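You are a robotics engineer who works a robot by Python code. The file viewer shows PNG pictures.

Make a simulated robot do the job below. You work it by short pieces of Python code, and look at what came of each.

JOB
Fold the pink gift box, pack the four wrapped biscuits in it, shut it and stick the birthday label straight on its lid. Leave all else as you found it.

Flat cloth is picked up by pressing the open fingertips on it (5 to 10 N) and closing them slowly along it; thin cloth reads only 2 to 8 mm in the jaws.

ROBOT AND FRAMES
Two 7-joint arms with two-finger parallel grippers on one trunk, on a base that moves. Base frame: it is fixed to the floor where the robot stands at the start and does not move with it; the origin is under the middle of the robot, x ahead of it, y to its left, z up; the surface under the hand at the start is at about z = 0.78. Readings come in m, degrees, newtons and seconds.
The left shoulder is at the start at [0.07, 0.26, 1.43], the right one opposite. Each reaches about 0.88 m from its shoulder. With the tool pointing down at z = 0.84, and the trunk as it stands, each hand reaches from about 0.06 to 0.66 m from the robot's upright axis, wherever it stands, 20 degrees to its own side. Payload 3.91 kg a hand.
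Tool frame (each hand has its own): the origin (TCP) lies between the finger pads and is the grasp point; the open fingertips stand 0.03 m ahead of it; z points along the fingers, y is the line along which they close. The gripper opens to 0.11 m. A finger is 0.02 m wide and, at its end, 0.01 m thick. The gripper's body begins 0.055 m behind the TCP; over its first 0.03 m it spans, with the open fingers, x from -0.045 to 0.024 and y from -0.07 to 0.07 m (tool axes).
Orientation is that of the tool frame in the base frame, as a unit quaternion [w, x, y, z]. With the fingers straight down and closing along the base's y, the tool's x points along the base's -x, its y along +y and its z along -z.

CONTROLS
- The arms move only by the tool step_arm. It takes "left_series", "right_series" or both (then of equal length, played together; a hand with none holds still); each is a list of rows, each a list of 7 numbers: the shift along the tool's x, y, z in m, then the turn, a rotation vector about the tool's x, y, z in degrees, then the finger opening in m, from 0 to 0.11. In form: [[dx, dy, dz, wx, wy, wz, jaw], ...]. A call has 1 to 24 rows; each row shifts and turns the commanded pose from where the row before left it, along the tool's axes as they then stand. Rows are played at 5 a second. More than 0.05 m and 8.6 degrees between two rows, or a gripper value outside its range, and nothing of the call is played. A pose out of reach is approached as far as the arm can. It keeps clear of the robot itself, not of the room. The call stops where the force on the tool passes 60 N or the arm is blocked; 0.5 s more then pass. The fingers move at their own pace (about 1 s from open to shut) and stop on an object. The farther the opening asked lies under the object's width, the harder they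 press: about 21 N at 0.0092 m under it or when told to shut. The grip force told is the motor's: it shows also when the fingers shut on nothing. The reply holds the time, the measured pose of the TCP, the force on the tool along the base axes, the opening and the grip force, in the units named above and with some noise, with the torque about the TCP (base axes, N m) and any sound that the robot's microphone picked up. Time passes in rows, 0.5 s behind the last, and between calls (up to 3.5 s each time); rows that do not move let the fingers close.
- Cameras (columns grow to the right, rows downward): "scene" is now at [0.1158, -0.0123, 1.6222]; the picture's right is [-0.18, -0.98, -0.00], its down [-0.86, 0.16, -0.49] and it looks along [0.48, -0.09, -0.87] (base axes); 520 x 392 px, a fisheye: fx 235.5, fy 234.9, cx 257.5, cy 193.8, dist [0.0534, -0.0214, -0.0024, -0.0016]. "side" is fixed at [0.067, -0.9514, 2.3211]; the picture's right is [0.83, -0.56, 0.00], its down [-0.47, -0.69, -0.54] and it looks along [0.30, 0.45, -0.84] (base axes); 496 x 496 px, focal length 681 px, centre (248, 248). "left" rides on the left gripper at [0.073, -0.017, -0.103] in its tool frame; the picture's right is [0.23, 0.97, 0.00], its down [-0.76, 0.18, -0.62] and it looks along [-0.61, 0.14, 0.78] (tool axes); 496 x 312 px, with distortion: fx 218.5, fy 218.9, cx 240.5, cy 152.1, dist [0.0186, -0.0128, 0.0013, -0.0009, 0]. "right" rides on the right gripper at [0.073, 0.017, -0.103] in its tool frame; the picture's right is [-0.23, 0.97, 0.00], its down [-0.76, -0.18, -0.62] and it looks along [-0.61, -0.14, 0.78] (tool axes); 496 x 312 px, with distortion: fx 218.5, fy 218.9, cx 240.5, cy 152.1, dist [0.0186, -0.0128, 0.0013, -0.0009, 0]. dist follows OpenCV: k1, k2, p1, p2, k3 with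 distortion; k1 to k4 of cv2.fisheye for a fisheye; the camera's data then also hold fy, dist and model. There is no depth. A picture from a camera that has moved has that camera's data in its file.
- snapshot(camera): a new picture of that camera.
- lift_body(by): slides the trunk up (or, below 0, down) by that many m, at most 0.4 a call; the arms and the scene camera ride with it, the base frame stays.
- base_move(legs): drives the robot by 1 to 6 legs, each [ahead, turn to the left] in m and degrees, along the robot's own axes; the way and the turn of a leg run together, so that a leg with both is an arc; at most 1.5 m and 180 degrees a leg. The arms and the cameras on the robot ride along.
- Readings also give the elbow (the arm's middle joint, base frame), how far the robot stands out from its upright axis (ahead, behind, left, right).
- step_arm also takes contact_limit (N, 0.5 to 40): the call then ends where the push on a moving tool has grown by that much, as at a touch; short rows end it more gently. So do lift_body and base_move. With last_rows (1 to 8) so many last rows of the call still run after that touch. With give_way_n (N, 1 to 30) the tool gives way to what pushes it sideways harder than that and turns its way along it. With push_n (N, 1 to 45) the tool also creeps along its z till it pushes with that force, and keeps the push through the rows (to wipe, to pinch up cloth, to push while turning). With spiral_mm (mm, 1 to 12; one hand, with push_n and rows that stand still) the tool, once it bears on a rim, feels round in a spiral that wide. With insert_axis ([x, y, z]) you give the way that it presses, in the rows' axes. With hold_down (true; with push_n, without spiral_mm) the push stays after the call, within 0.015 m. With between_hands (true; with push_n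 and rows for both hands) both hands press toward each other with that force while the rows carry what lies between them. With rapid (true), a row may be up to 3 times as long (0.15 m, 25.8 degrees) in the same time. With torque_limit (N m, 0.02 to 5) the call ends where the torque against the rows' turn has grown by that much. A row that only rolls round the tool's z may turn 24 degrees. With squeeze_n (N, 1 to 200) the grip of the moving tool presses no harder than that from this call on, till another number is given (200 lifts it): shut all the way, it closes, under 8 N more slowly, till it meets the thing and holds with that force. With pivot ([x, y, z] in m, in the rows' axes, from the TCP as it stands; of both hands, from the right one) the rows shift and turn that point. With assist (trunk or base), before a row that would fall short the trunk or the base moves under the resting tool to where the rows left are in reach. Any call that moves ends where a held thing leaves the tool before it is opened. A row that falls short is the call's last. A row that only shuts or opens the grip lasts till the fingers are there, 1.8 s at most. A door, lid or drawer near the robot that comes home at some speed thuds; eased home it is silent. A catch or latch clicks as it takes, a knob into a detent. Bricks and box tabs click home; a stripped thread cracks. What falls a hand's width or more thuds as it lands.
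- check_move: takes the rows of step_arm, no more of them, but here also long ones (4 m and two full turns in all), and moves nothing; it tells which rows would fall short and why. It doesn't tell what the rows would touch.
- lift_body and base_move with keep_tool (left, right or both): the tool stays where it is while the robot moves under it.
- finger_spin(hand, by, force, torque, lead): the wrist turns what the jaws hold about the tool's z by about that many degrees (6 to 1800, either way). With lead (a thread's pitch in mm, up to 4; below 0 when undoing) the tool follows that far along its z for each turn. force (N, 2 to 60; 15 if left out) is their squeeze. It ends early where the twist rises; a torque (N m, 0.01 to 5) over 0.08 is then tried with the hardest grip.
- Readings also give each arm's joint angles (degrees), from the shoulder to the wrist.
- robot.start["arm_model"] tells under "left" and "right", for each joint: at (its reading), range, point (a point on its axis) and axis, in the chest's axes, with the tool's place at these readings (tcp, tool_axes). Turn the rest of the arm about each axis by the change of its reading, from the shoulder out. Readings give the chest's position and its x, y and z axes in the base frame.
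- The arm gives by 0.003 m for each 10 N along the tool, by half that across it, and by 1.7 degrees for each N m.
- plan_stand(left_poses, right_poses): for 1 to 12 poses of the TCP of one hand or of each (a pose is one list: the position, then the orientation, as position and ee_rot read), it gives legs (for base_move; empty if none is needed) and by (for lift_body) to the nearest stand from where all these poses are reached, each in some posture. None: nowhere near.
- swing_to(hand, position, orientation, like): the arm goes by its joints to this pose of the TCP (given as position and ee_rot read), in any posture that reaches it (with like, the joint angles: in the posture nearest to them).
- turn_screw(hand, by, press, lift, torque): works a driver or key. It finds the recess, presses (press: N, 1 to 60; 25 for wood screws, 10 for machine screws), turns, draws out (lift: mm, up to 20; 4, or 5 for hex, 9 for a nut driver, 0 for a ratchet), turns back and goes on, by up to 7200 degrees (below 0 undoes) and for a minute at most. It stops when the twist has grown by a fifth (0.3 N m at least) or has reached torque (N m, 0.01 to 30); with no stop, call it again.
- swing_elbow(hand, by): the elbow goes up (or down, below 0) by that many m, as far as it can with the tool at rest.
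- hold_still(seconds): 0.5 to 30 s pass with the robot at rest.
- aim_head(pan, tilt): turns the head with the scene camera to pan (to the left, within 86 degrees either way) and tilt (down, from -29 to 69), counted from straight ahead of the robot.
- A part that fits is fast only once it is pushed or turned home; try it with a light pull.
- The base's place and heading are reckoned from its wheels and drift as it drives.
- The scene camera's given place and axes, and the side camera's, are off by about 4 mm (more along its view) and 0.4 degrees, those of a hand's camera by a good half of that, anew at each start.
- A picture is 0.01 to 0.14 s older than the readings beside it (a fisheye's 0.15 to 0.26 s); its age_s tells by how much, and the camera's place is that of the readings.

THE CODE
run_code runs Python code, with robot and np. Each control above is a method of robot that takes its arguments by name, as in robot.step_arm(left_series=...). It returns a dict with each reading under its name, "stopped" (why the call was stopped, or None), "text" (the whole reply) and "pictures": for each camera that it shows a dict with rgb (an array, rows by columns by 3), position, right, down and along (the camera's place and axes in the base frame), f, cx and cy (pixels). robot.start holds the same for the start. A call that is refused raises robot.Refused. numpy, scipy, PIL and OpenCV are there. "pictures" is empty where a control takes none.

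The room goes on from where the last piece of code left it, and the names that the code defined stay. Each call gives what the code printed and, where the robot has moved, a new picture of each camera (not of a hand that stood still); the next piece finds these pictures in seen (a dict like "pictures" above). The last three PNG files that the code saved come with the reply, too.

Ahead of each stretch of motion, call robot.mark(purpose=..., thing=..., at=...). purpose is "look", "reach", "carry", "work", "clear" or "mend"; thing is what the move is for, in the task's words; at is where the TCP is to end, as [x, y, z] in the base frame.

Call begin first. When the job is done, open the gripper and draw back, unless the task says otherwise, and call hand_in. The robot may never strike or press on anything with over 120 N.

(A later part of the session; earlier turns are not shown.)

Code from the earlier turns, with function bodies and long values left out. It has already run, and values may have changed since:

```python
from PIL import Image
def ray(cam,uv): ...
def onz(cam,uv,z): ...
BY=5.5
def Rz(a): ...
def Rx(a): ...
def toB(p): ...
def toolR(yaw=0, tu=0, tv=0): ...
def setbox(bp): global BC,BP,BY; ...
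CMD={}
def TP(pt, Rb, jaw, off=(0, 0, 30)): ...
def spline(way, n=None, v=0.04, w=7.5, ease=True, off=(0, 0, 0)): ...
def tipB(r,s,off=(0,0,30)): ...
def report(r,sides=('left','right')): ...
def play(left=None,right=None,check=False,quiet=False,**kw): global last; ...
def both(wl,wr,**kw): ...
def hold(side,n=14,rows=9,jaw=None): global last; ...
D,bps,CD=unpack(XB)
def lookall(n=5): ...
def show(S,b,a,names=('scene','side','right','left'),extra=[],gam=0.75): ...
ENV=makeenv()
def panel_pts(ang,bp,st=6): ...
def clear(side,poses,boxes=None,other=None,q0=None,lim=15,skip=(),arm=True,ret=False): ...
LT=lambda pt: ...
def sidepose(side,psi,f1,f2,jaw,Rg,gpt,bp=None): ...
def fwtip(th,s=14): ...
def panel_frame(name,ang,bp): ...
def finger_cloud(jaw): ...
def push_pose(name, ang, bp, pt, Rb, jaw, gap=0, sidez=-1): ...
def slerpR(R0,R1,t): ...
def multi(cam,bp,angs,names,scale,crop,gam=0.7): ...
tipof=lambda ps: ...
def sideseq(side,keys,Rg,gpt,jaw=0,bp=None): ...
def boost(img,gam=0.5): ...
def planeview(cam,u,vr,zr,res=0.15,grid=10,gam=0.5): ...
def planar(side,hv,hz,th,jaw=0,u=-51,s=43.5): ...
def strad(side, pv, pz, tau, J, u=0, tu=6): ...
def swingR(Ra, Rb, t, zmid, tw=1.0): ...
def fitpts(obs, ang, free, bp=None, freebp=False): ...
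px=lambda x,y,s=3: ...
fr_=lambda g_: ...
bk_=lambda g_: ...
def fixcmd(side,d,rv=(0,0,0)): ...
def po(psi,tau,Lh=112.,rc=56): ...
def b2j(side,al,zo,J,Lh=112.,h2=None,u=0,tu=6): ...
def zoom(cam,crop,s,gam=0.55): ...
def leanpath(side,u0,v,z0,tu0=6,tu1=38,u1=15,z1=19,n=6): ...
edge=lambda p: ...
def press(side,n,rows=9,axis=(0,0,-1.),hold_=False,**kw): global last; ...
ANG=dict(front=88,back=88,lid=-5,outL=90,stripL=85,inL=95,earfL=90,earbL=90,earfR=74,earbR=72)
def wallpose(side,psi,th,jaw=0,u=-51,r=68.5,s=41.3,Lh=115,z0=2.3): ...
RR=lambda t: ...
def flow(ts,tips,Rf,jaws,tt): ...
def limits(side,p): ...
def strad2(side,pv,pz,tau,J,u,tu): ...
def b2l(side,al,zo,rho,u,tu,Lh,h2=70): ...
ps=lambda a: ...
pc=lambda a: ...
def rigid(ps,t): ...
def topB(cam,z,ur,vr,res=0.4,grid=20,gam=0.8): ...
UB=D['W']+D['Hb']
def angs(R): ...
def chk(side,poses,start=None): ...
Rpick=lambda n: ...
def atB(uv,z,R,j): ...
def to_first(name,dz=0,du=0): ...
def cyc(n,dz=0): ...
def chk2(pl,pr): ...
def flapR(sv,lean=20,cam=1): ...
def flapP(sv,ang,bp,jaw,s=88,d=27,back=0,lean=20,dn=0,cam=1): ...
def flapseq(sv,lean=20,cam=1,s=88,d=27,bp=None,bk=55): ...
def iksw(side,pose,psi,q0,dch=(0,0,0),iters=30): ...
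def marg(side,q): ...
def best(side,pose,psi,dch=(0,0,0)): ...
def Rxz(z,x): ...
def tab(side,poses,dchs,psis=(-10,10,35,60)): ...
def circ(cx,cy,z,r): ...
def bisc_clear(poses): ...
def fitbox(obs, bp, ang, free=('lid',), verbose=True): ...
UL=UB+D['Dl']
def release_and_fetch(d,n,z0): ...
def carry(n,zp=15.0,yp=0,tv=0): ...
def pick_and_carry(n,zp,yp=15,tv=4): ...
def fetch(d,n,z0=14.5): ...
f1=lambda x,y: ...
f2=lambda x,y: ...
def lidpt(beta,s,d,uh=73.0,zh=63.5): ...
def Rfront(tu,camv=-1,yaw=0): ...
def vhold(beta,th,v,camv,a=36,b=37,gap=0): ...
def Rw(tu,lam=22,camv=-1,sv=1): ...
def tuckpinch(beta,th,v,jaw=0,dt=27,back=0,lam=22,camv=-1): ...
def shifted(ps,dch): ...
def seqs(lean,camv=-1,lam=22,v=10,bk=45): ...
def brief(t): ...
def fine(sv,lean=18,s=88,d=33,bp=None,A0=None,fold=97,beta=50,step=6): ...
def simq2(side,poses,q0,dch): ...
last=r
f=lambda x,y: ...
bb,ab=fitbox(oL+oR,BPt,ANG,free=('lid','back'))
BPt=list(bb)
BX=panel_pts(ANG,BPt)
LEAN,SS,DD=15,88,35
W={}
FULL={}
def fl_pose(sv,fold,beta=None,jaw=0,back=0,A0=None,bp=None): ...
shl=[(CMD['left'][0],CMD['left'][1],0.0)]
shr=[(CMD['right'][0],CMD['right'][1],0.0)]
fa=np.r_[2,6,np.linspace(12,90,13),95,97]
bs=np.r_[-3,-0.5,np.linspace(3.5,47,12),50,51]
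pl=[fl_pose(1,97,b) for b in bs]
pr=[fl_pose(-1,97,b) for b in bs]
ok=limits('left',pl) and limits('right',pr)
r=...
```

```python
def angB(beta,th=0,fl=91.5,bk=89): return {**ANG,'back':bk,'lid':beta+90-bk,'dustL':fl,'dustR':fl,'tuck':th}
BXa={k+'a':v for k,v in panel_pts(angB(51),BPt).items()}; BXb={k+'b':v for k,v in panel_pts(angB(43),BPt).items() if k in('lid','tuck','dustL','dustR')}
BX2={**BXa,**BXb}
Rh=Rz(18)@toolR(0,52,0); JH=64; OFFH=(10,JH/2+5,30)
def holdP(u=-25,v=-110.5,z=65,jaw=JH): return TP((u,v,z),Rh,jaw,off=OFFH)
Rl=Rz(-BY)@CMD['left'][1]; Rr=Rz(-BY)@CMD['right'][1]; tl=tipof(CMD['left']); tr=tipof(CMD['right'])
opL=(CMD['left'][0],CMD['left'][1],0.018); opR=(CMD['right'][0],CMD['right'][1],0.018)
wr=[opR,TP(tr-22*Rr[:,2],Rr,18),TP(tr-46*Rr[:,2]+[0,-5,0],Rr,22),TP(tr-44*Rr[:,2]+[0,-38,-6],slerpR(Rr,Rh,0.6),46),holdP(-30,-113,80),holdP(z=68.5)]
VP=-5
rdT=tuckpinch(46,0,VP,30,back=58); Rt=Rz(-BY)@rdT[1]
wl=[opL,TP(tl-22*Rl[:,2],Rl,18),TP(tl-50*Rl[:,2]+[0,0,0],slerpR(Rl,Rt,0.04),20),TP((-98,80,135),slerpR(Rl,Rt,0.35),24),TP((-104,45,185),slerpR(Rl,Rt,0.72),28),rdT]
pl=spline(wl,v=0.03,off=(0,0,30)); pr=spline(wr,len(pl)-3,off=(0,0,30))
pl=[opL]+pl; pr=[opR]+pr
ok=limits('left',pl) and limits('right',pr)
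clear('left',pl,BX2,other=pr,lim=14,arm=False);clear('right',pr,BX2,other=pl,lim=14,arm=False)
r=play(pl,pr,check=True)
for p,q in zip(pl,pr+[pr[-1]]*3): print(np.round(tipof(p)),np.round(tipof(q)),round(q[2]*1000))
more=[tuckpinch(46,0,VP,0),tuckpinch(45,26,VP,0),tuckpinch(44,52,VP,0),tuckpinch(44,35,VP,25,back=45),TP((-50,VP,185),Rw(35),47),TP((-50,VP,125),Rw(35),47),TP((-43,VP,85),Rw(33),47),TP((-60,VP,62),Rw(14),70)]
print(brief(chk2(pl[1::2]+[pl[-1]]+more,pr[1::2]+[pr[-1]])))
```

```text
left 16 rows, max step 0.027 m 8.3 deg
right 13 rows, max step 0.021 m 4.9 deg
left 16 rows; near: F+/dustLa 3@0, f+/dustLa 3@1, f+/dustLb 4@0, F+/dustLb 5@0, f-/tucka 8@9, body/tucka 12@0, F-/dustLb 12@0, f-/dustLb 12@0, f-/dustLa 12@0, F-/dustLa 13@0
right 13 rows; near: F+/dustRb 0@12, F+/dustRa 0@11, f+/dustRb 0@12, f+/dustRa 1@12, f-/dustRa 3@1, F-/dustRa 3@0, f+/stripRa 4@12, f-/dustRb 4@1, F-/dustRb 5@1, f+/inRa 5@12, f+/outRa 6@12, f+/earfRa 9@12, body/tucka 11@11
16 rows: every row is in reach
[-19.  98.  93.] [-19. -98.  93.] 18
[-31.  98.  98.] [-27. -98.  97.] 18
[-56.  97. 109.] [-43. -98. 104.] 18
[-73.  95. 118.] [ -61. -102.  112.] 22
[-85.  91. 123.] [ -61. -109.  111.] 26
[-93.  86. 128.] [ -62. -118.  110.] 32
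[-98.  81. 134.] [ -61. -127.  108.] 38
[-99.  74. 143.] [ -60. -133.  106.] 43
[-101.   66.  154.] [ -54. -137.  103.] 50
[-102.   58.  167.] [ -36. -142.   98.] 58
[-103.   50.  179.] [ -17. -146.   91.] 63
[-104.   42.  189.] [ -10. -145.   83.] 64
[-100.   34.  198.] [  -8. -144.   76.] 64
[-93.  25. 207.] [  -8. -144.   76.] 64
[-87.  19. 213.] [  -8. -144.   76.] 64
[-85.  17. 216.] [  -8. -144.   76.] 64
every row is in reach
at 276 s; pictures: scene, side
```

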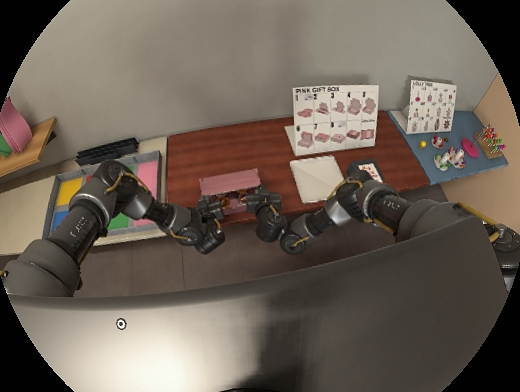

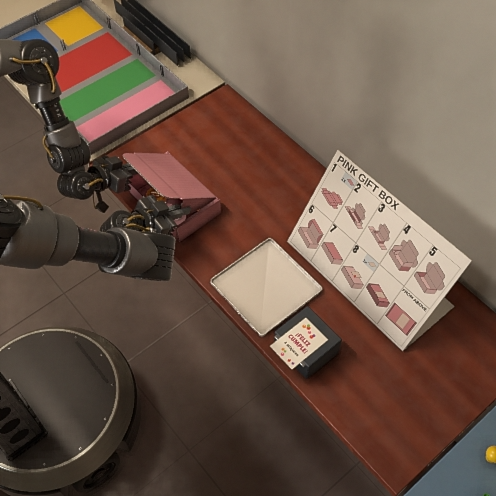

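```python
Rh=Rx(10)@Rz(15)@toolR(0,55,0)
def holdP(u=-25,v=-111.8,z=65,jaw=JH): return TP((u,v,z),Rh,jaw,off=OFFH)
wr=[opR,TP(tr-22*Rr[:,2],Rr,18),TP(tr-46*Rr[:,2]+[0,-5,0],Rr,22),TP(tr-44*Rr[:,2]+[0,-40,-8],slerpR(Rr,Rh,0.6),48),holdP(-31,-117,80),holdP(z=69.5)]
wl[4]=TP((-108,45,182),slerpR(Rl,Rt,0.72),28)
pl=spline(wl,v=0.03,off=(0,0,30)); pr=spline(wr,len(pl)-2,off=(0,0,30))
pl=[opL]+pl; pr=[opR]+pr
ok=limits('left',pl) and limits('right',pr)
clear('left',pl,BX2,other=pr,lim=14,arm=False);clear('right',pr[3:],BX2,other=pl[3:],lim=14,arm=False)
r=play(pl,pr,check=True)
if ok and 'every row' in r['text']:
    robot.mark(purpose='reach',thing='tuck flap of the pink gift box',at=[float(a) for a in pl[-1][0]])
    r=play(pl,pr)
    S70=lookall(5); show(S70,BPt,angB(46),names=('scene','side','right','left'))
```

```text
left 16 rows, max step 0.027 m 8.3 deg
right 14 rows, max step 0.020 m 4.0 deg
left 16 rows; near: F+/dustLa 3@0, f+/dustLa 3@1, f+/dustLb 4@0, F+/dustLb 5@0, body/tucka 12@0, F-/dustLb 12@0, f-/tucka 12@9, f-/dustLb 12@0, f-/dustLa 12@0, F-/dustLa 13@0
right 11 rows; near: f+/dustRa 5@10, F+/dustRa 5@10, F+/dustRb 5@10, f+/dustRb 5@10, f+/stripRa 5@10, f+/outRa 6@10, f+/inRa 7@10, f+/earfRa 10@10, f-/dustRb 14@0, f-/dustRa 14@0
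16 rows: every row is in reach
t 279.8 stopped: None
  left tip [-84.3  17.3 215.9] err [0.4 0.4 0.1] [ 0.2 -0.2  0.2] F [0.3 0.3 0.2] T [0.03 0.01 0.  ] gap 0.0296 0.0 q [ 36  25 -83 117  13 -69 160]
  right tip [ -10.3 -147.    71.1] err [-0.4 -0.1 -0.6] [-0.1 -0.1  0.1] F [ 0.5  0.2 -1.1] T [-0.02  0.    0.01] gap 0.0645 0.0 q [  45   32 -112   84   33  -33   81]
  > left joints allow a turn about the tool's z of: [360.0, -80.0]
  > right joints allow a turn about the tool's z of: [170.0, -270.0]
  > stops so far: 1, the hardest at 81 N
at 280 s; pictures: scene, right, left, side, o_right.png, o_left.png, o_fix.png
```

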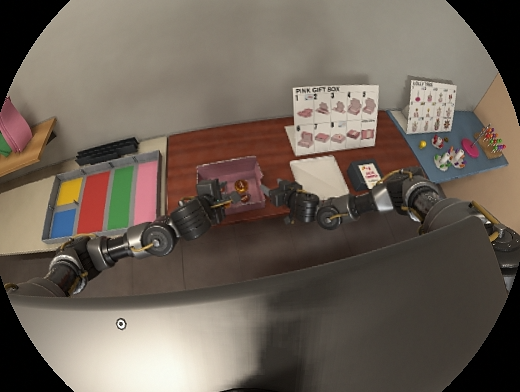

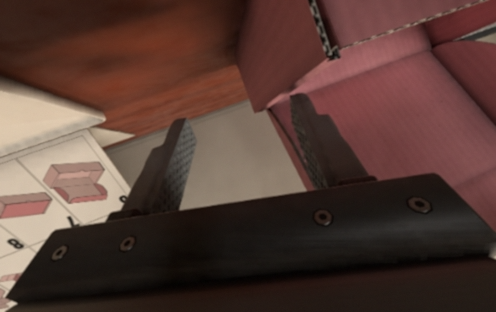

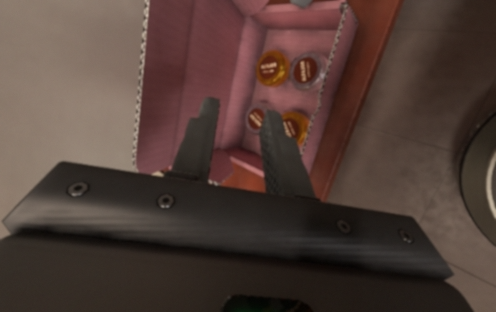

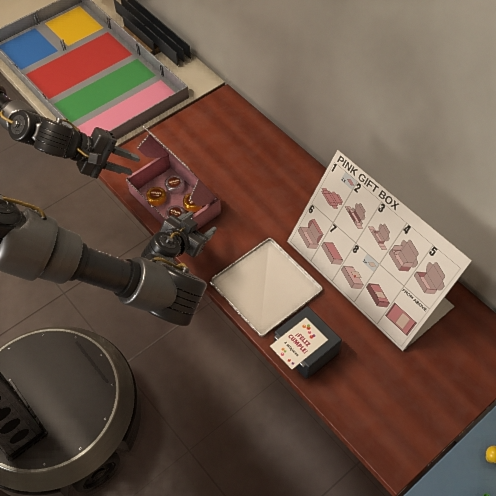

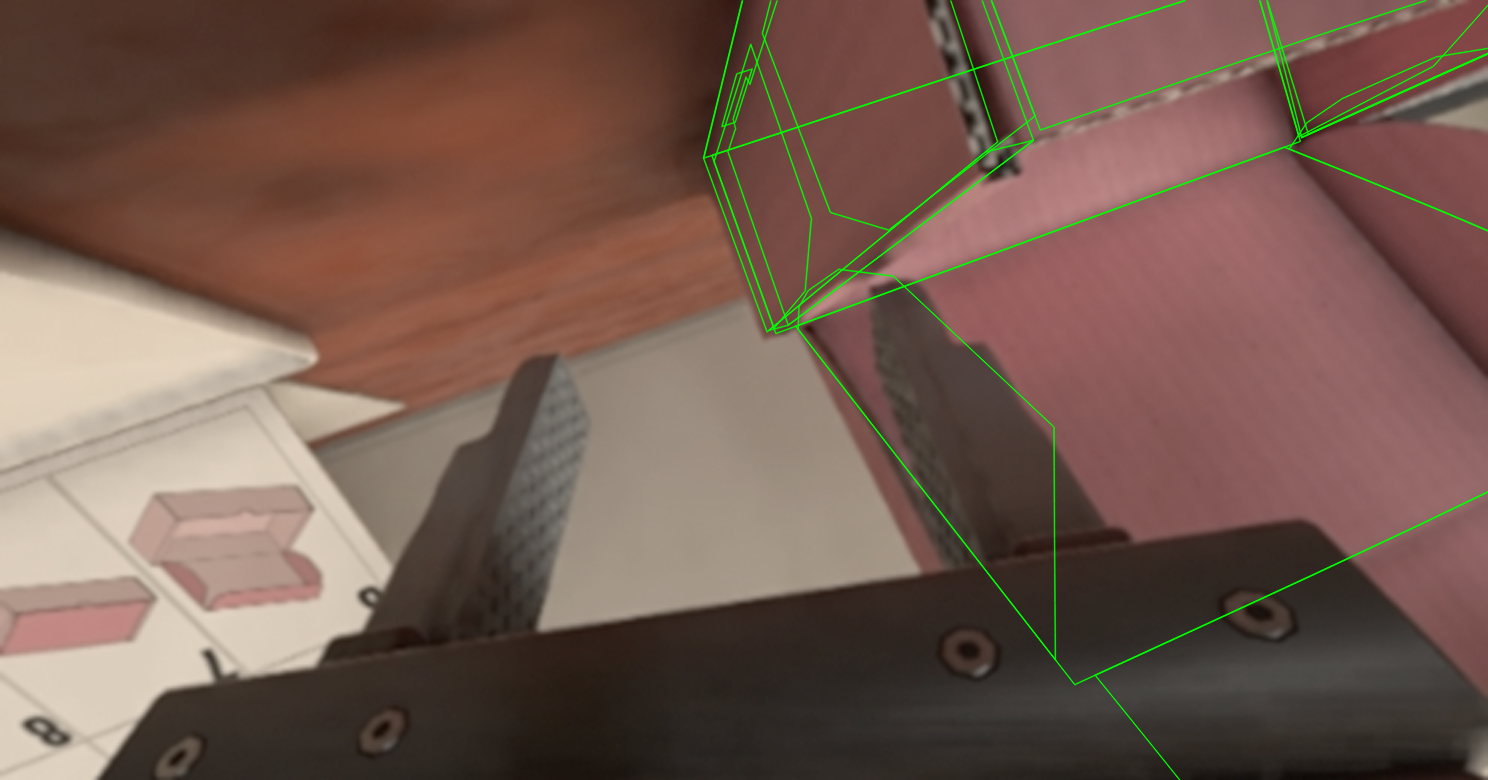

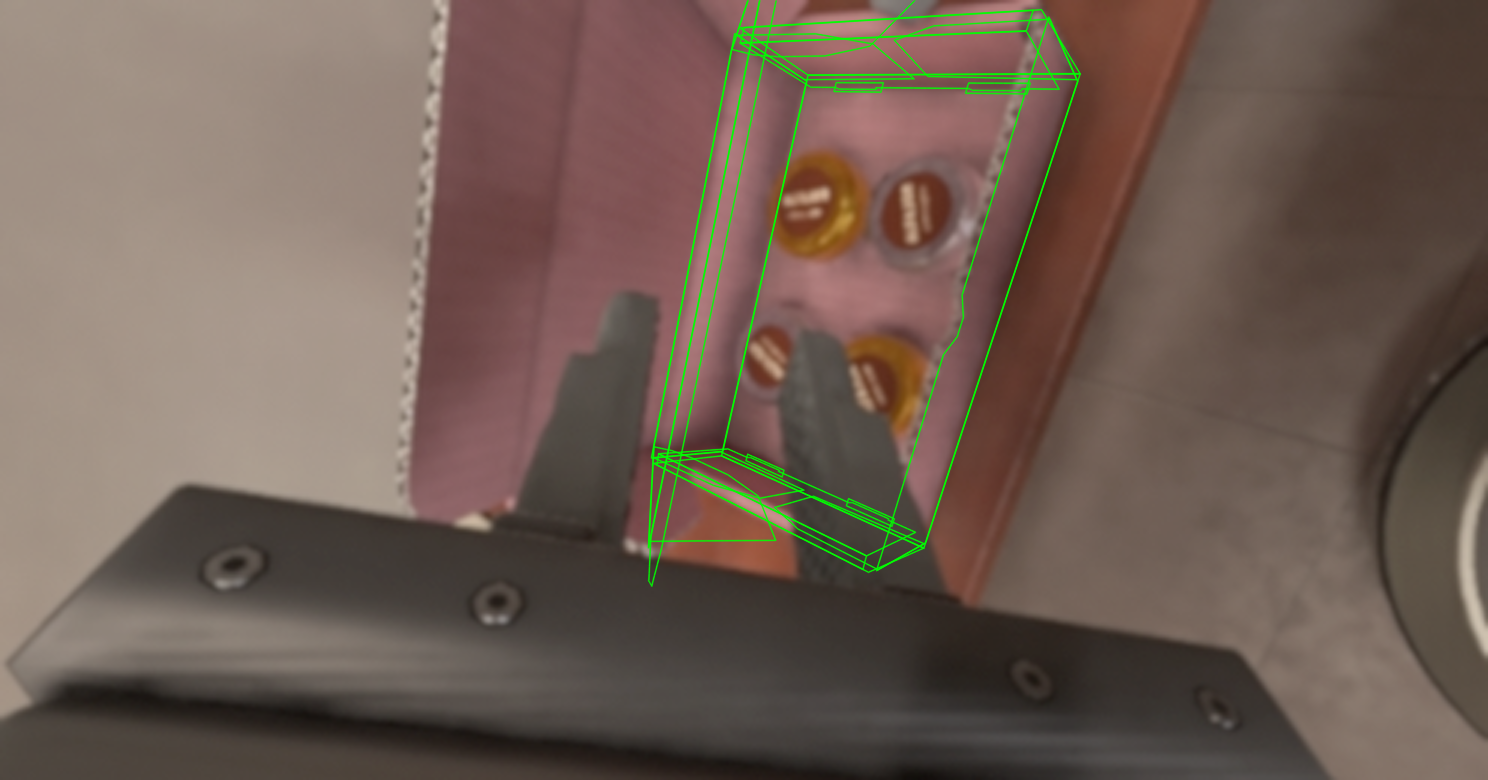

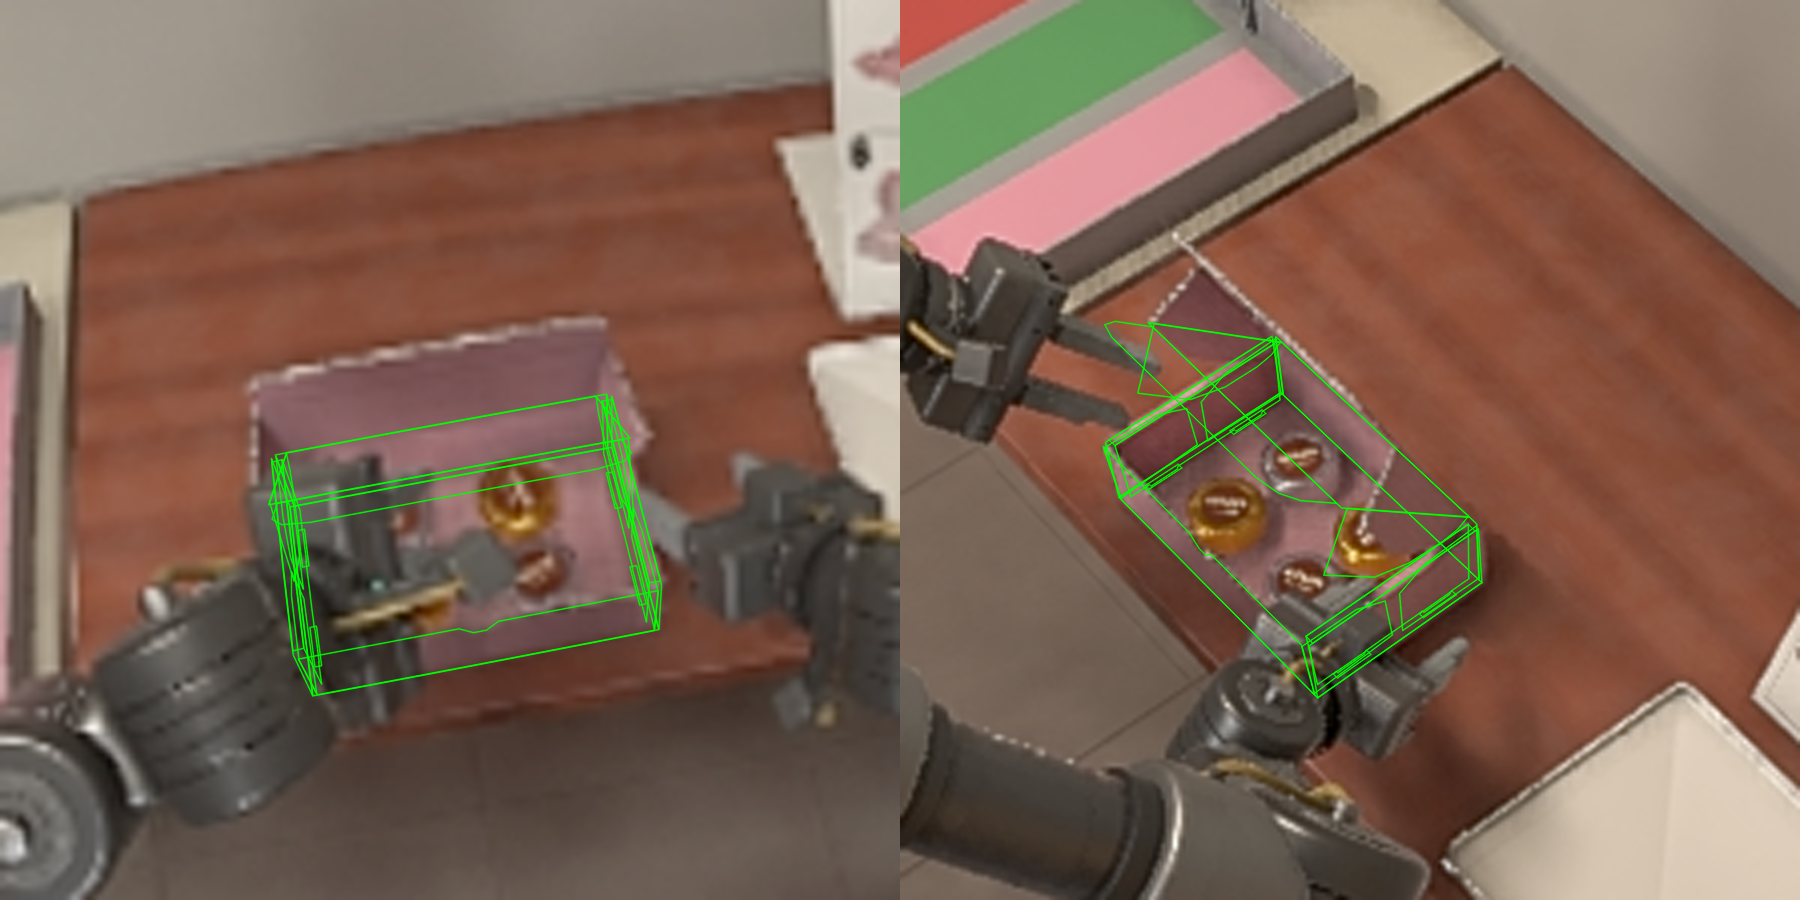

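```python
Image.fromarray(np.concatenate([zoom(S70['scene'],(185,140,285,230),9,0.7),zoom(S70['side'],(120,120,230,235),810/115,0.7)],1)).save('a1.png')
Image.fromarray(zoom(S70['right'],(230,0,496,180),6,0.6)).save('a2.png')
Image.fromarray(zoom(S70['left'],(120,0,370,210),5,0.6)).save('a3.png')
```

```text
at 280 s; pictures: a1.png, a2.png, a3.png
```

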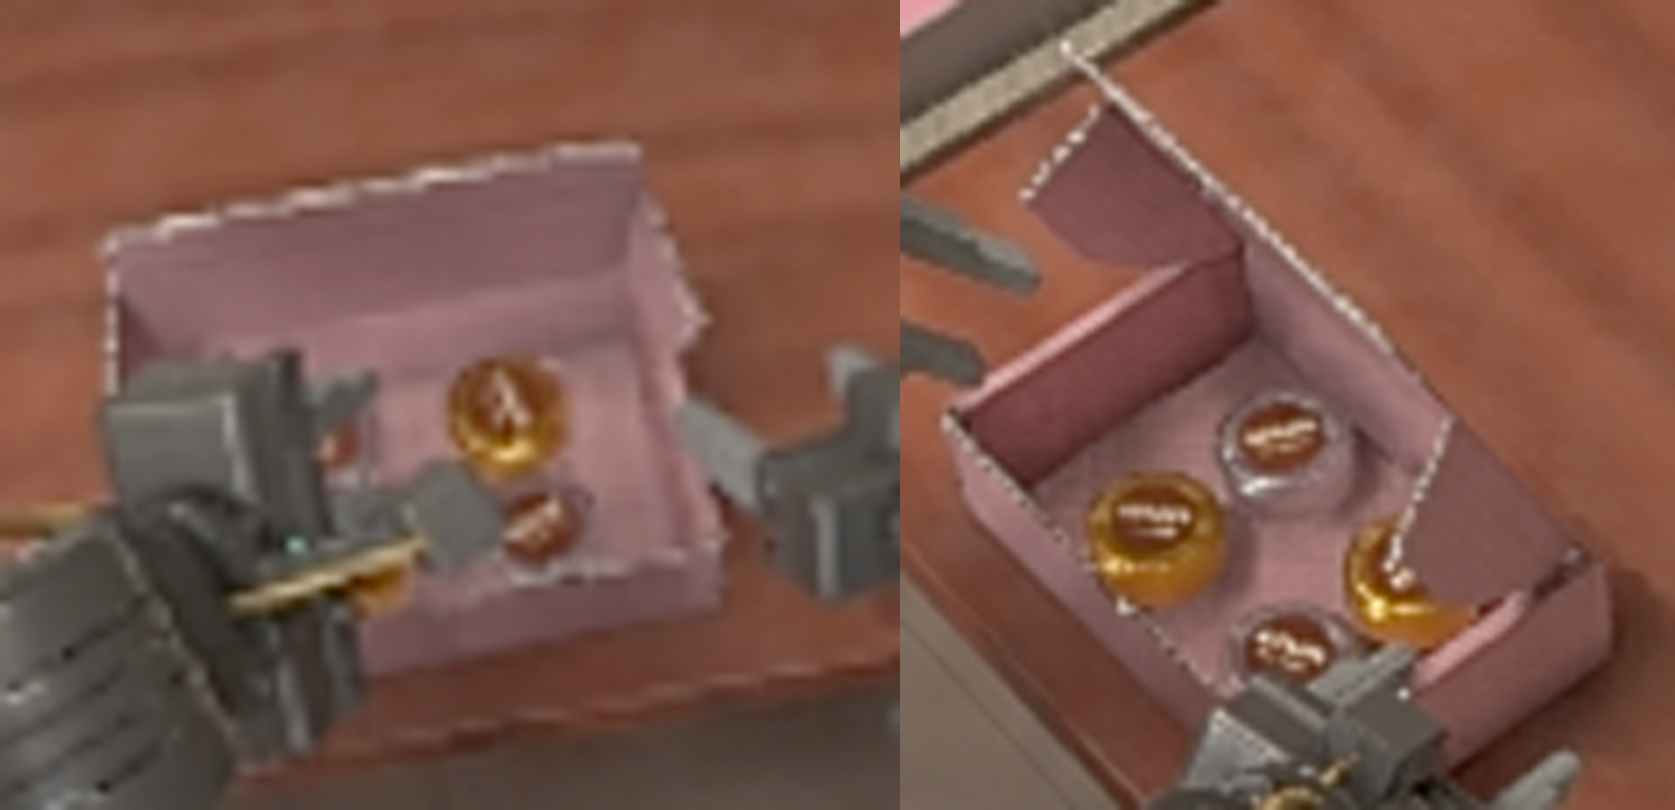

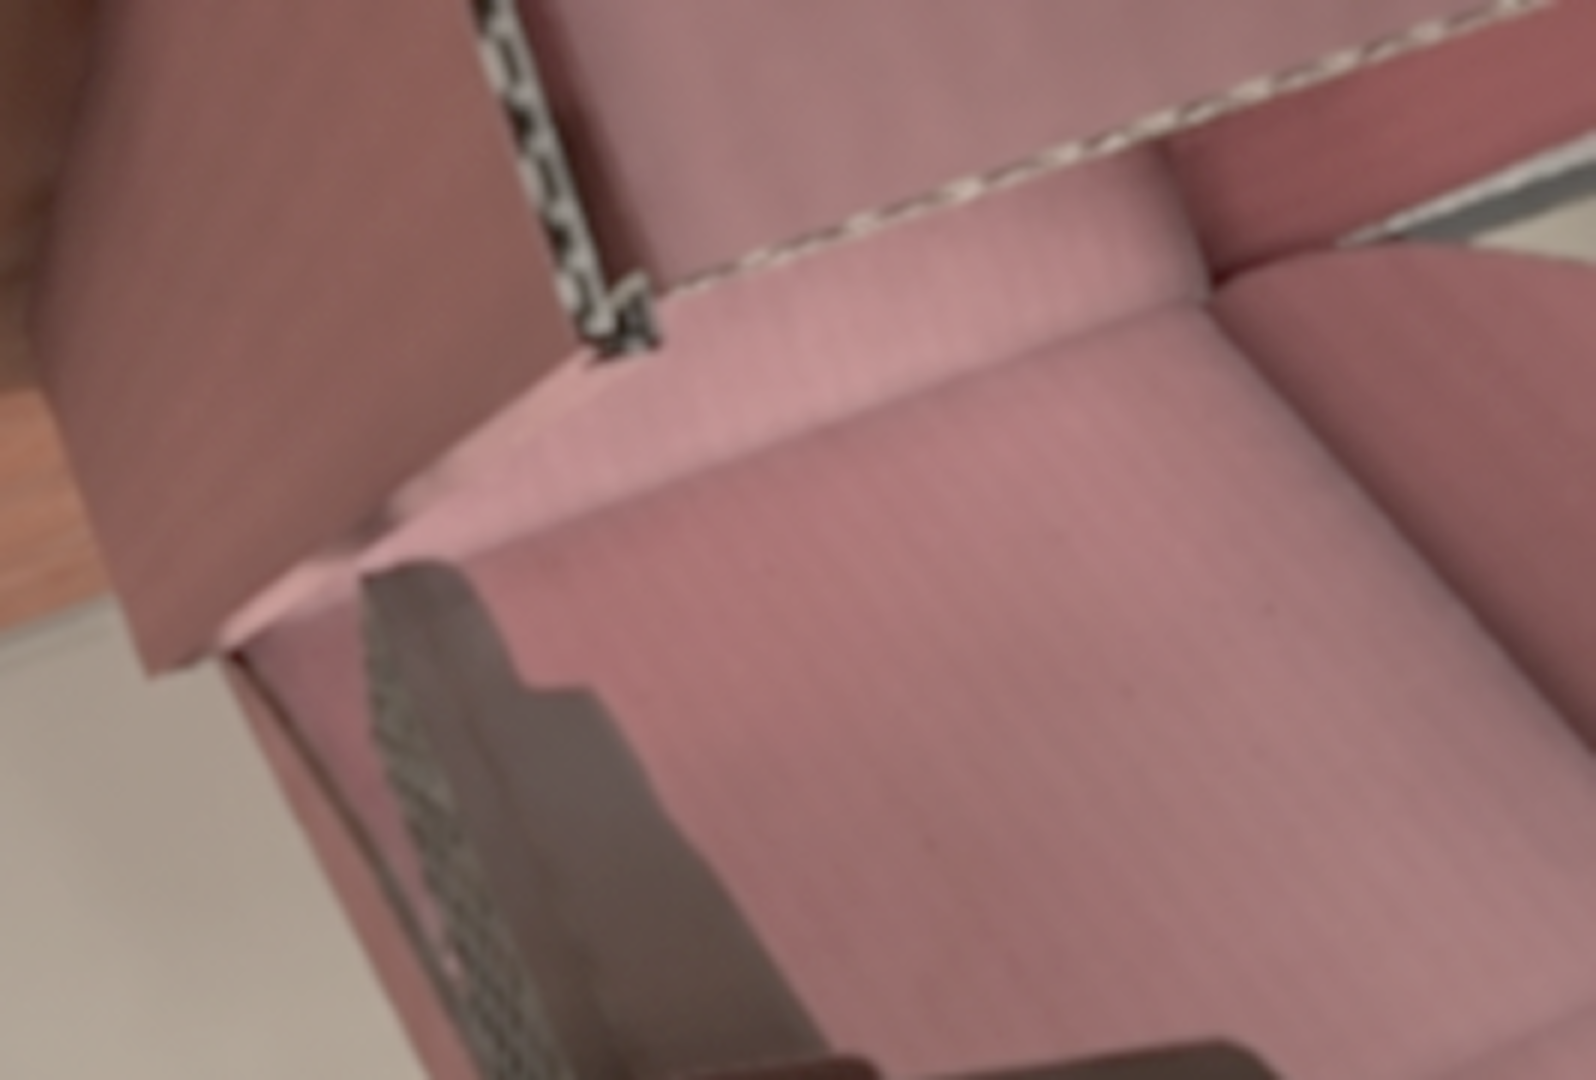

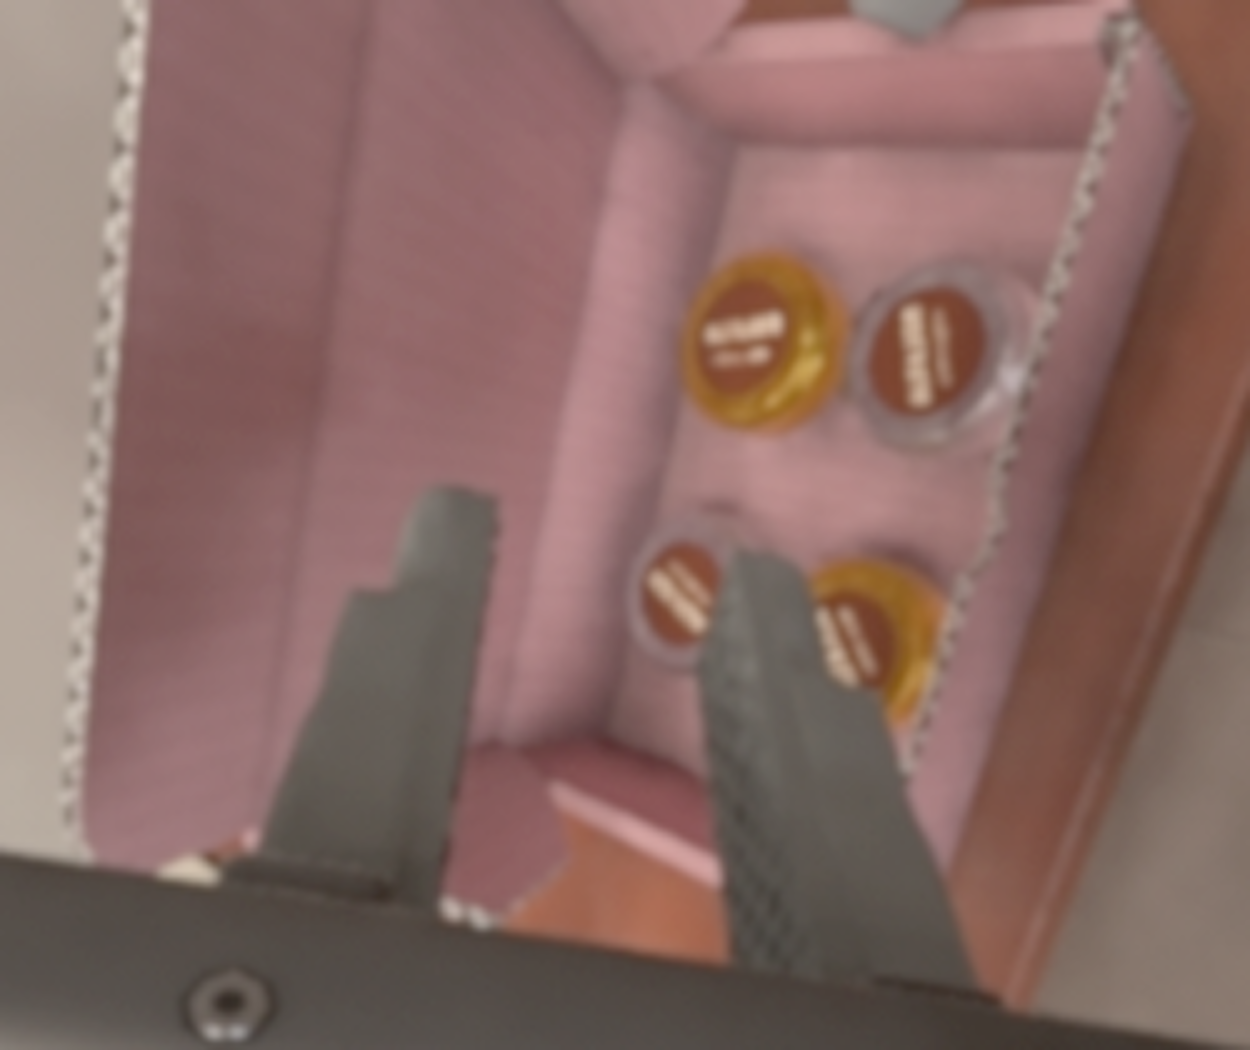

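```python
UT=UL+D['Tk']; sS=810/115
A=S70['scene'];f=lambda x,y:px(x,y,9)+[185,140]
o1=[(A,'dustR',(D['d1'],-D['Df']),f(705,320)),(A,None,(-73.5,-112,0),f(716,607)),(A,None,(-76,-112,63),f(718,540))]
A=S70['side'];f=lambda x,y:px(x-900,y,sS)+[120,120]
o2=[(A,'dustL',(D['d1'],D['Df']),f(1022,198)),(A,'dustR',(D['d1'],-D['Df']),f(1392,578)),(A,'dustL',(D['d0'],102.5),f(1103,100)),(A,'dustR',(D['d0'],-102.5),f(1450,422)),(A,None,(70.5,105,3),f(1253,336)),(A,None,(-76,112,63),f(950,420)),(A,None,(72,-114.5,0),f(1610,655))]
A=S70['left'];f=lambda x,y:px(x,y,5)+[120,0]
o3=[(A,None,(70.5,-105,3),f(735,148)),(A,None,(70.5,105,3),f(607,735)),(A,'lid',(UB,-102.5,1.5),f(630,82)),(A,'lid',(UB,102.5,1.5),f(505,745)),(A,'lid',(UL,102.5,1.5),f(256,835)),(A,None,(-76.3,-110,63),f(1126,22)),(A,'dustL',(195,D['Df']),f(571,850))]
A=S70['right'];f=lambda x,y:px(x,y,6)+[230,0]
o4=[(A,'lid',(UB,-102.5,1.5),f(228,652)),(A,'lid',(UB,102.5,1.5),f(1203,300)),(A,None,(72,-115,62),f(148,676)),(A,None,(72,-114.5,0),f(30,335))]
b,a=fitbox(o1+o2+o3+o4,BPt,{**angB(25),'back':86.5,'lid':28,'dustL':78,'dustR':78},free=('lid','back','dustL','dustR'))
print('beta',a['lid']+a['back']-90)
show(S70,b,a,names=('scene','side','right','left'))
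```

```text
[0.5382 0.1186 0.7815 7.682 ] {'lid': 20.0, 'back': 93.5, 'dustL': 82.0, 'dustR': 76.4} res [[0.1, 0.5], [0.2, 0.0], [0.6, 0.5], [-0.3, 1.4], [0.4, -2.6], [0.3, -0.6], [0.3, -1.0], [1.7, -0.9], [-0.9, -0.8], [0.6, -0.1], [-0.3, -0.1], [-0.5, 0.3], [-0.3, 0.0], [-0.7, -0.1], [0.6, 2.2], [0.9, 0.2], [0.6, 0.7], [-1.5, -0.4], [0.0, -1.4], [-1.2, -0.8], [-1.7, -1.1]]
beta 23.54367243506664
at 280 s; pictures: o_right.png, o_left.png, o_fix.png
```

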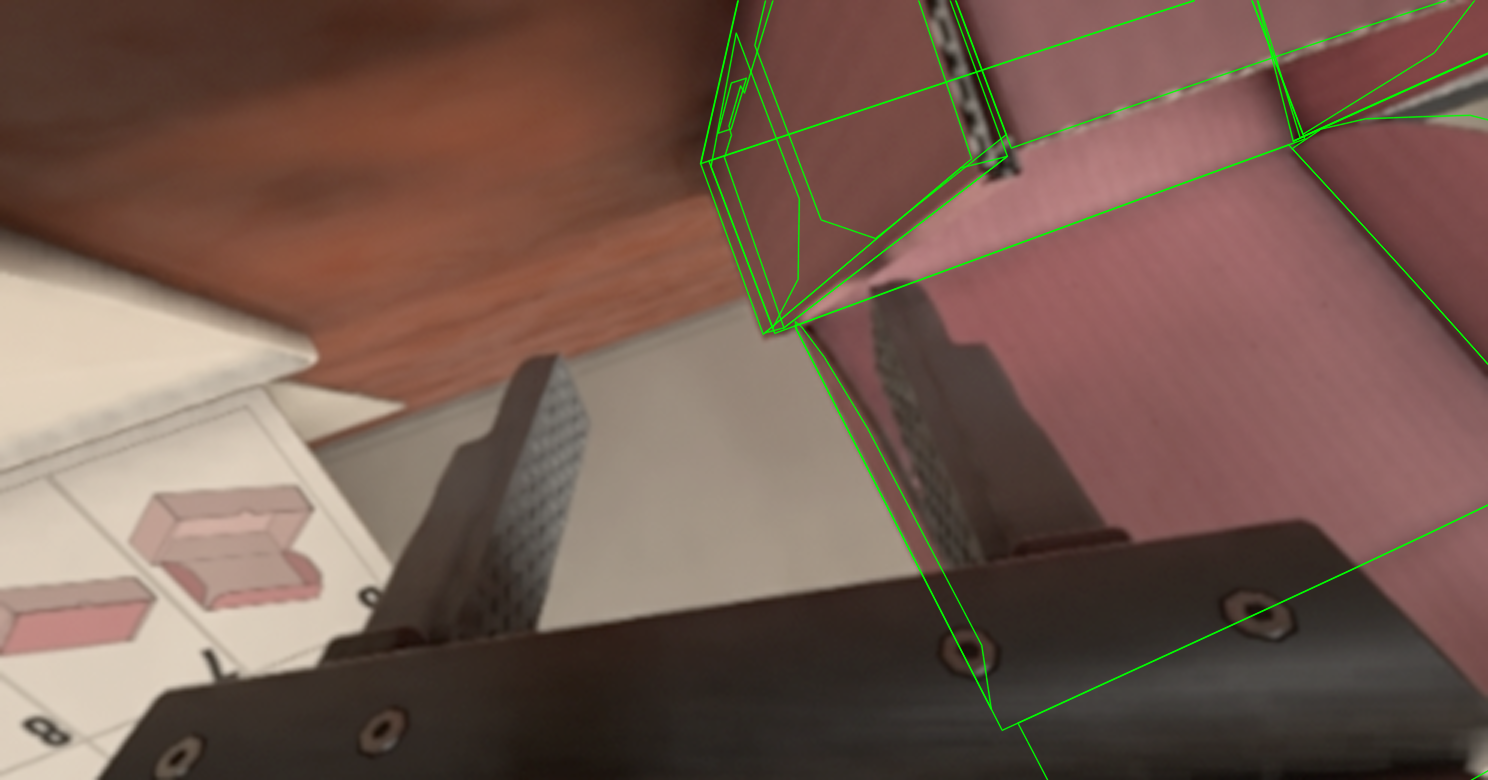

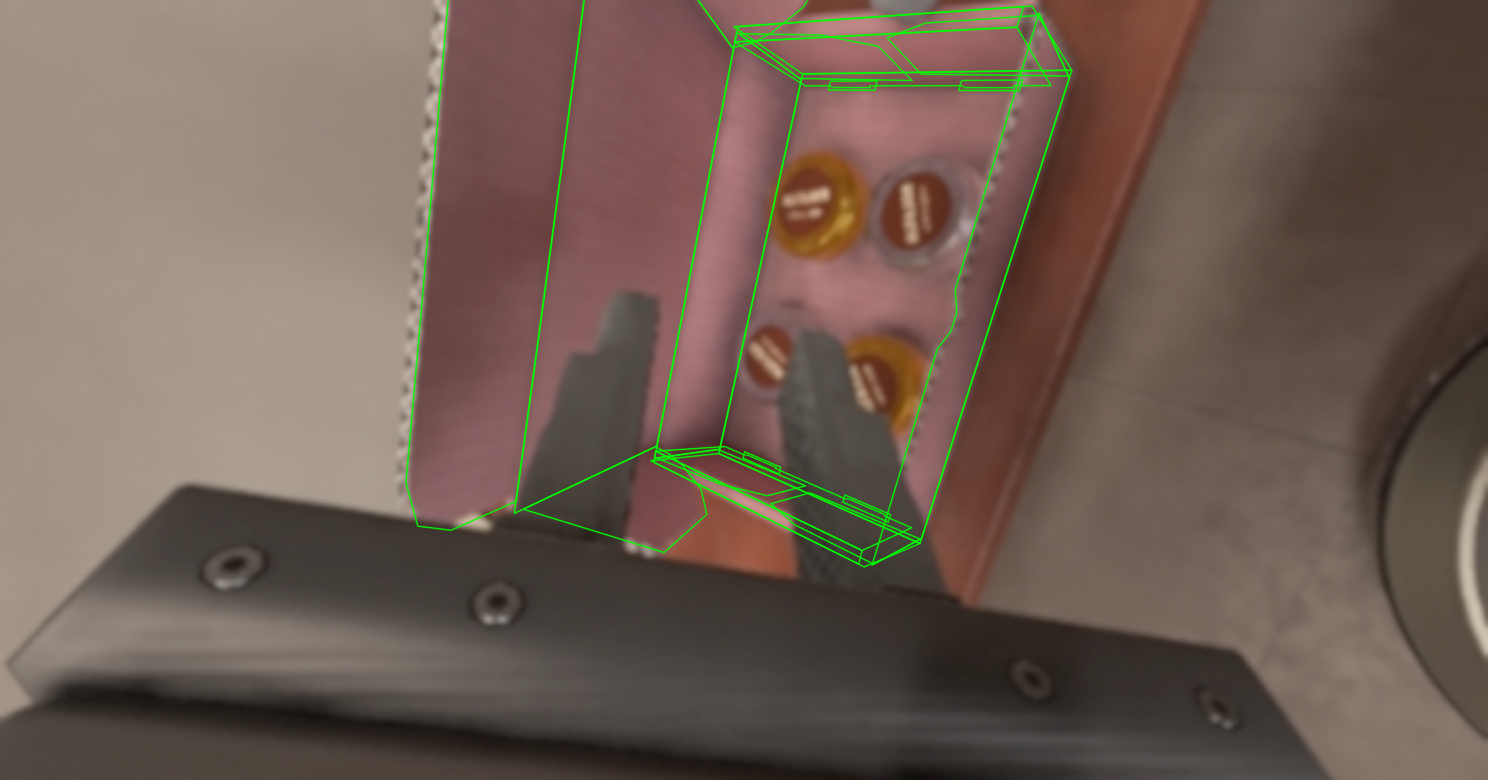

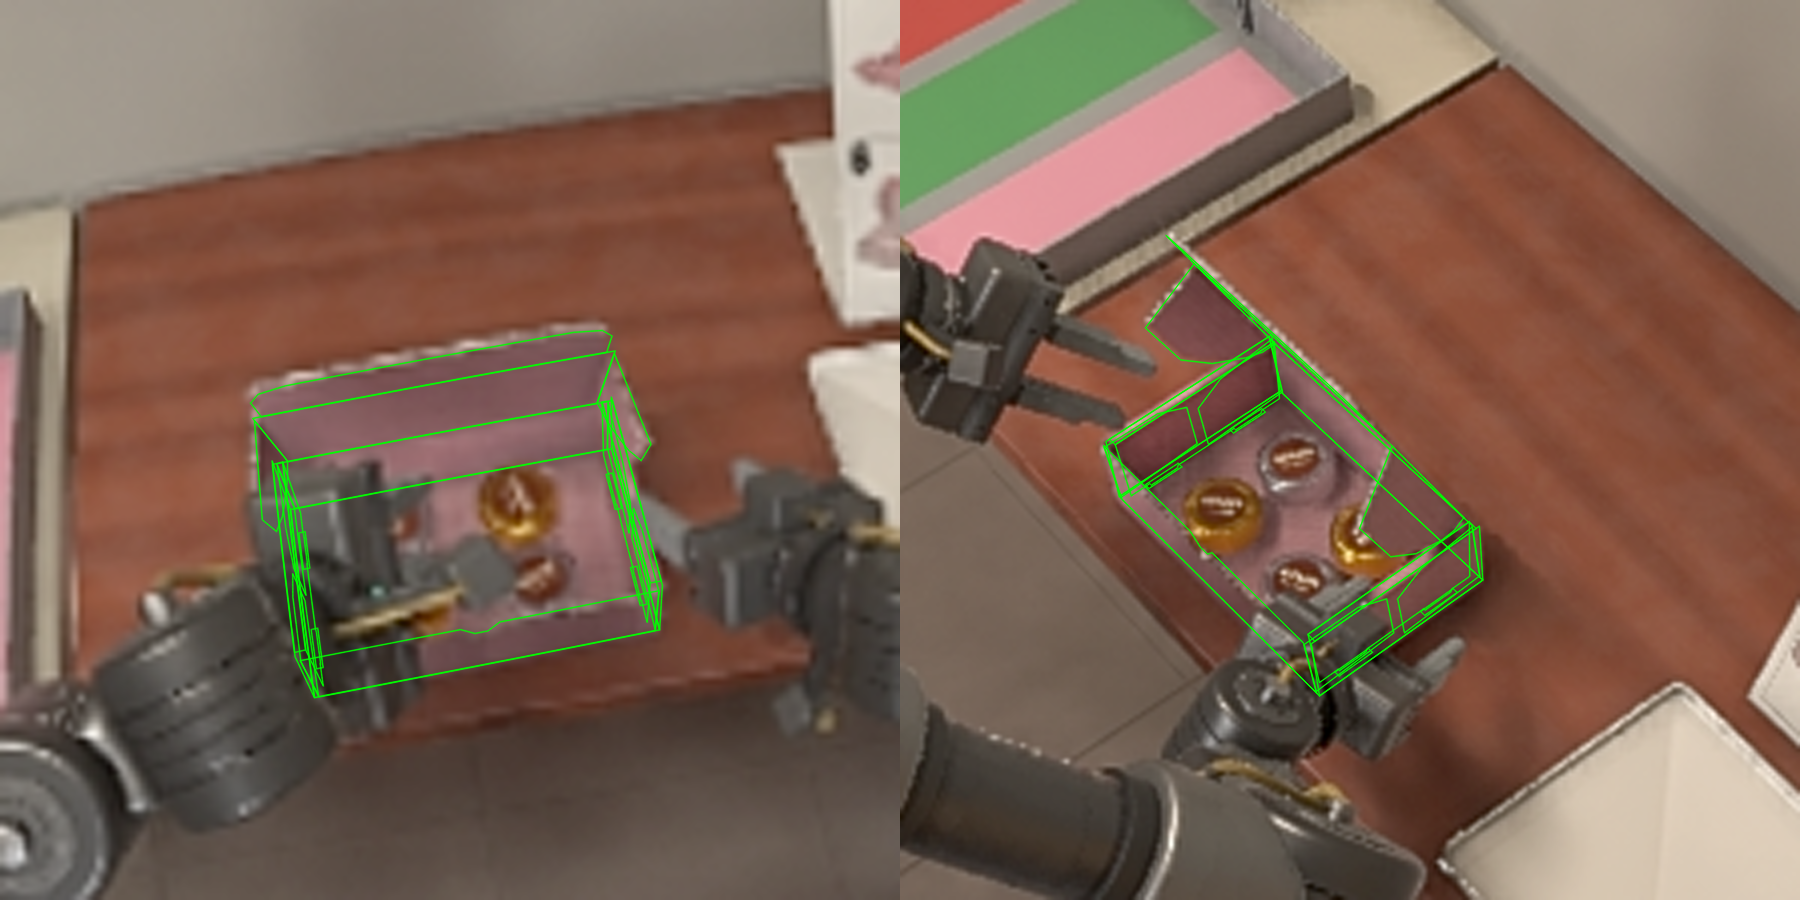

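```python
BPt=list(b);setbox(BPt); A70=dict(a); report(last)
A=S70['right'];f=lambda x,y:px(x,y,6)+[230,0]
for nm,uv in (('outer top front',(583,350)),('outer top mid',(470,440)),('outer top rear',(148,676)),('strip inner front',(660,335)),('front wall top',(900,207)),('outer wall front edge',(500,60))):
    print(nm,[np.round(toB(np.ravel(onz(A,f(*uv),z)))*1000,1).tolist() for z in (0.843,0.845)])
print('finger',np.round(tipB(last,'right',OFFH),1))
A=S70['left'];f=lambda x,y:px(x,y,5)+[120,0]
for nm,uv in (('strip inner',(800,60)),('strip inner',(1050,45)),('strip outer',(800,27)),('strip outer',(1050,8)),('fingertip',(917,40))):
    print(nm,[np.round(toB(np.ravel(onz(A,f(*uv),z)))*1000,1).tolist() for z in (0.845,0.849)])
# tuck's free edge as seen by the left camera against the model
for uv in ((135,0),(100,450),(72,800)):
    d=ray(A,f(*uv))[0]; d=d@Rz(BY); o=toB(A['position'])*1000
    Rp,oo,_=panel_frame('lid',A70,BPt); h=toB(Rp@np.array([UB,0,0])/1000+oo)*1000
    from scipy.optimize import brentq
    t=brentq(lambda t:np.hypot(*(o+t*d-h)[[0,2]])-196,0,215); p=o+t*d; print(np.round(p,1),'beta %.1f'%np.degrees(np.arctan2(h[0]-p[0],p[2]-h[2])),np.round(h,1))
```

```text
t 279.8 stopped: None
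  left tip [-87.5  18.8 215.9] err [0.4 0.4 0.1] [ 0.2 -0.2  0.2] F [0.3 0.3 0.2] T [0.03 0.01 0.  ] gap 0.0296 0.0 q [ 36  25 -83 117  13 -69 160]
  right tip [ -14.4 -145.9   71.1] err [-0.4 -0.1 -0.6] [-0.1 -0.1  0.1] F [ 0.5  0.2 -1.1] T [-0.02  0.    0.01] gap 0.0645 0.0 q [  45   32 -112   84   33  -33   81]
  > left joints allow a turn about the tool's z of: [360.0, -80.0]
  > right joints allow a turn about the tool's z of: [170.0, -270.0]
  > stops so far: 1, the hardest at 81 N
outer top front [[-59.8, -104.3, 63.0], [-69.7, -110.9, 65.0]]
outer top mid [[-38.6, -103.6, 63.0], [-50.8, -110.2, 65.0]]
outer top rear [[90.1, -108.8, 63.0], [64.4, -114.9, 65.0]]
strip inner front [[-55.3, -94.8, 63.0], [-65.7, -102.4, 65.0]]
front wall top [[-69.9, -85.3, 63.0], [-78.8, -93.9, 65.0]]
outer wall front edge [[-110.5, -137.5, 63.0], [-115.1, -140.6, 65.0]]
finger [ -29.4 -110.7   68.9]
strip inner [[6.7, -105.5, 65.0], [3.8, -103.9, 69.0]]
strip inner [[-59.5, -105.9, 65.0], [-61.4, -104.3, 69.0]]
strip outer [[9.0, -113.3, 65.0], [6.1, -111.5, 69.0]]
strip outer [[-57.1, -113.4, 65.0], [-59.0, -111.7, 69.0]]
fingertip [[-25.9, -108.5, 65.0], [-28.2, -106.9, 69.0]]
[ -8.6 -44.9 244.8] beta 23.0 [68.   0.  64.4]
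[ -9.   17.  244.6] beta 23.2 [68.   0.  64.4]
[ -9.5  75.1 244.4] beta 23.3 [68.   0.  64.4]
at 280 s; pictures: none, as the robot has not moved
```

```python
for uv in ((369,5),(322,400),(264,780)):
    d=ray(A,f(*uv))[0]@Rz(BY); o=toB(A['position'])*1000; e=np.array([-9.0,244.6]); h=np.array([69.,64.]); n=np.array([-(e-h)[1],(e-h)[0]]);n/=np.linalg.norm(n)
    t=((h-o[[0,2]])@n+1.5)/(d[[0,2]]@n); p=o+t*d; print('crease s',np.round(np.linalg.norm(p[[0,2]]-h),1),np.round(p,1))
def lidpt(beta,s,d,uh=69.0,zh=64.0):
    b=np.radians(beta); return np.array([uh-s*np.sin(b)-d*np.cos(b),zh+s*np.cos(b)-d*np.sin(b)])
B0=23.8; BX3=panel_pts(A70,BPt)
rdT=tuckpinch(B0,0,VP,30,dt=25,back=56); Rt0=Rz(-BY)@CMD['left'][1]; Rt=Rz(-BY)@rdT[1]
wl=[CMD['left'],TP((-62,18,252),slerpR(Rt0,Rt,0.45),30),rdT,tuckpinch(B0,0,VP,26,dt=25,back=30),tuckpinch(B0,0,VP,22,dt=25)]
pl=spline(wl,v=0.025,off=(0,0,30)); ok=limits('left',pl); clear('left',pl,BX3,lim=14,arm=False)
more=[tuckpinch(B0+6*k,62*k,VP,0,dt=25) for k in (0.25,0.5,0.75,1)]+[tuckpinch(26,40,VP,25,back=45),TP((-30,VP,225),Rw(35),47),TP((-50,VP,125),Rw(35),47),TP((-43,VP,85),Rw(33),47),TP((-60,VP,62),Rw(14),70)]
print(brief(chk('left',pl+more)))
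r=play(pl,None,check=True)
if ok and 'every row' in r['text']:
    dn=[holdP(-29,-110.4,66.5)]
    robot.mark(purpose='work',thing='pink gift box (hold it still)',at=[float(a) for a in holdP(-29,-110.4,64.5)[0]])
    play(None,dn,quiet=True); r=hold('right',22,rows=8); print(np.round(tipB(r,'right',OFFH),1))
    robot.mark(purpose='reach',thing='tuck flap of the pink gift box',at=[float(a) for a in pl[-1][0]])
    r=play(pl,None); print(np.round(tipB(r,'right',OFFH),1))
    S71=lookall(4); show(S71,BPt,A70,names=('scene','side','right','left'))
```

```text
crease s 140.8 [ 11.8 -66.7 192.7]
crease s 138.7 [ 12.6   2.8 190.7]
crease s 141.0 [ 11.7  83.9 192.8]
left 7 rows, max step 0.030 m 7.7 deg
left 7 rows; near: F-/tuck 10@6, f-/tuck 10@6, f+/tuck 12@6, F+/tuck 12@6
left hand would fall short: row 3, 4, 5, 6, 7 (row 3: the arm would meet the robot's body; short by 0.026 m and 7.0 degrees
7 rows: left hand would fall short: row 3, 4 (row 3: the arm would meet the robot's body; short by 0.026 m and 7.0 degrees; another posture of the arm reaches the last pose; with assist the robot looks for a place from which the rows are in reach)
at 280 s; pictures: scene, side
```

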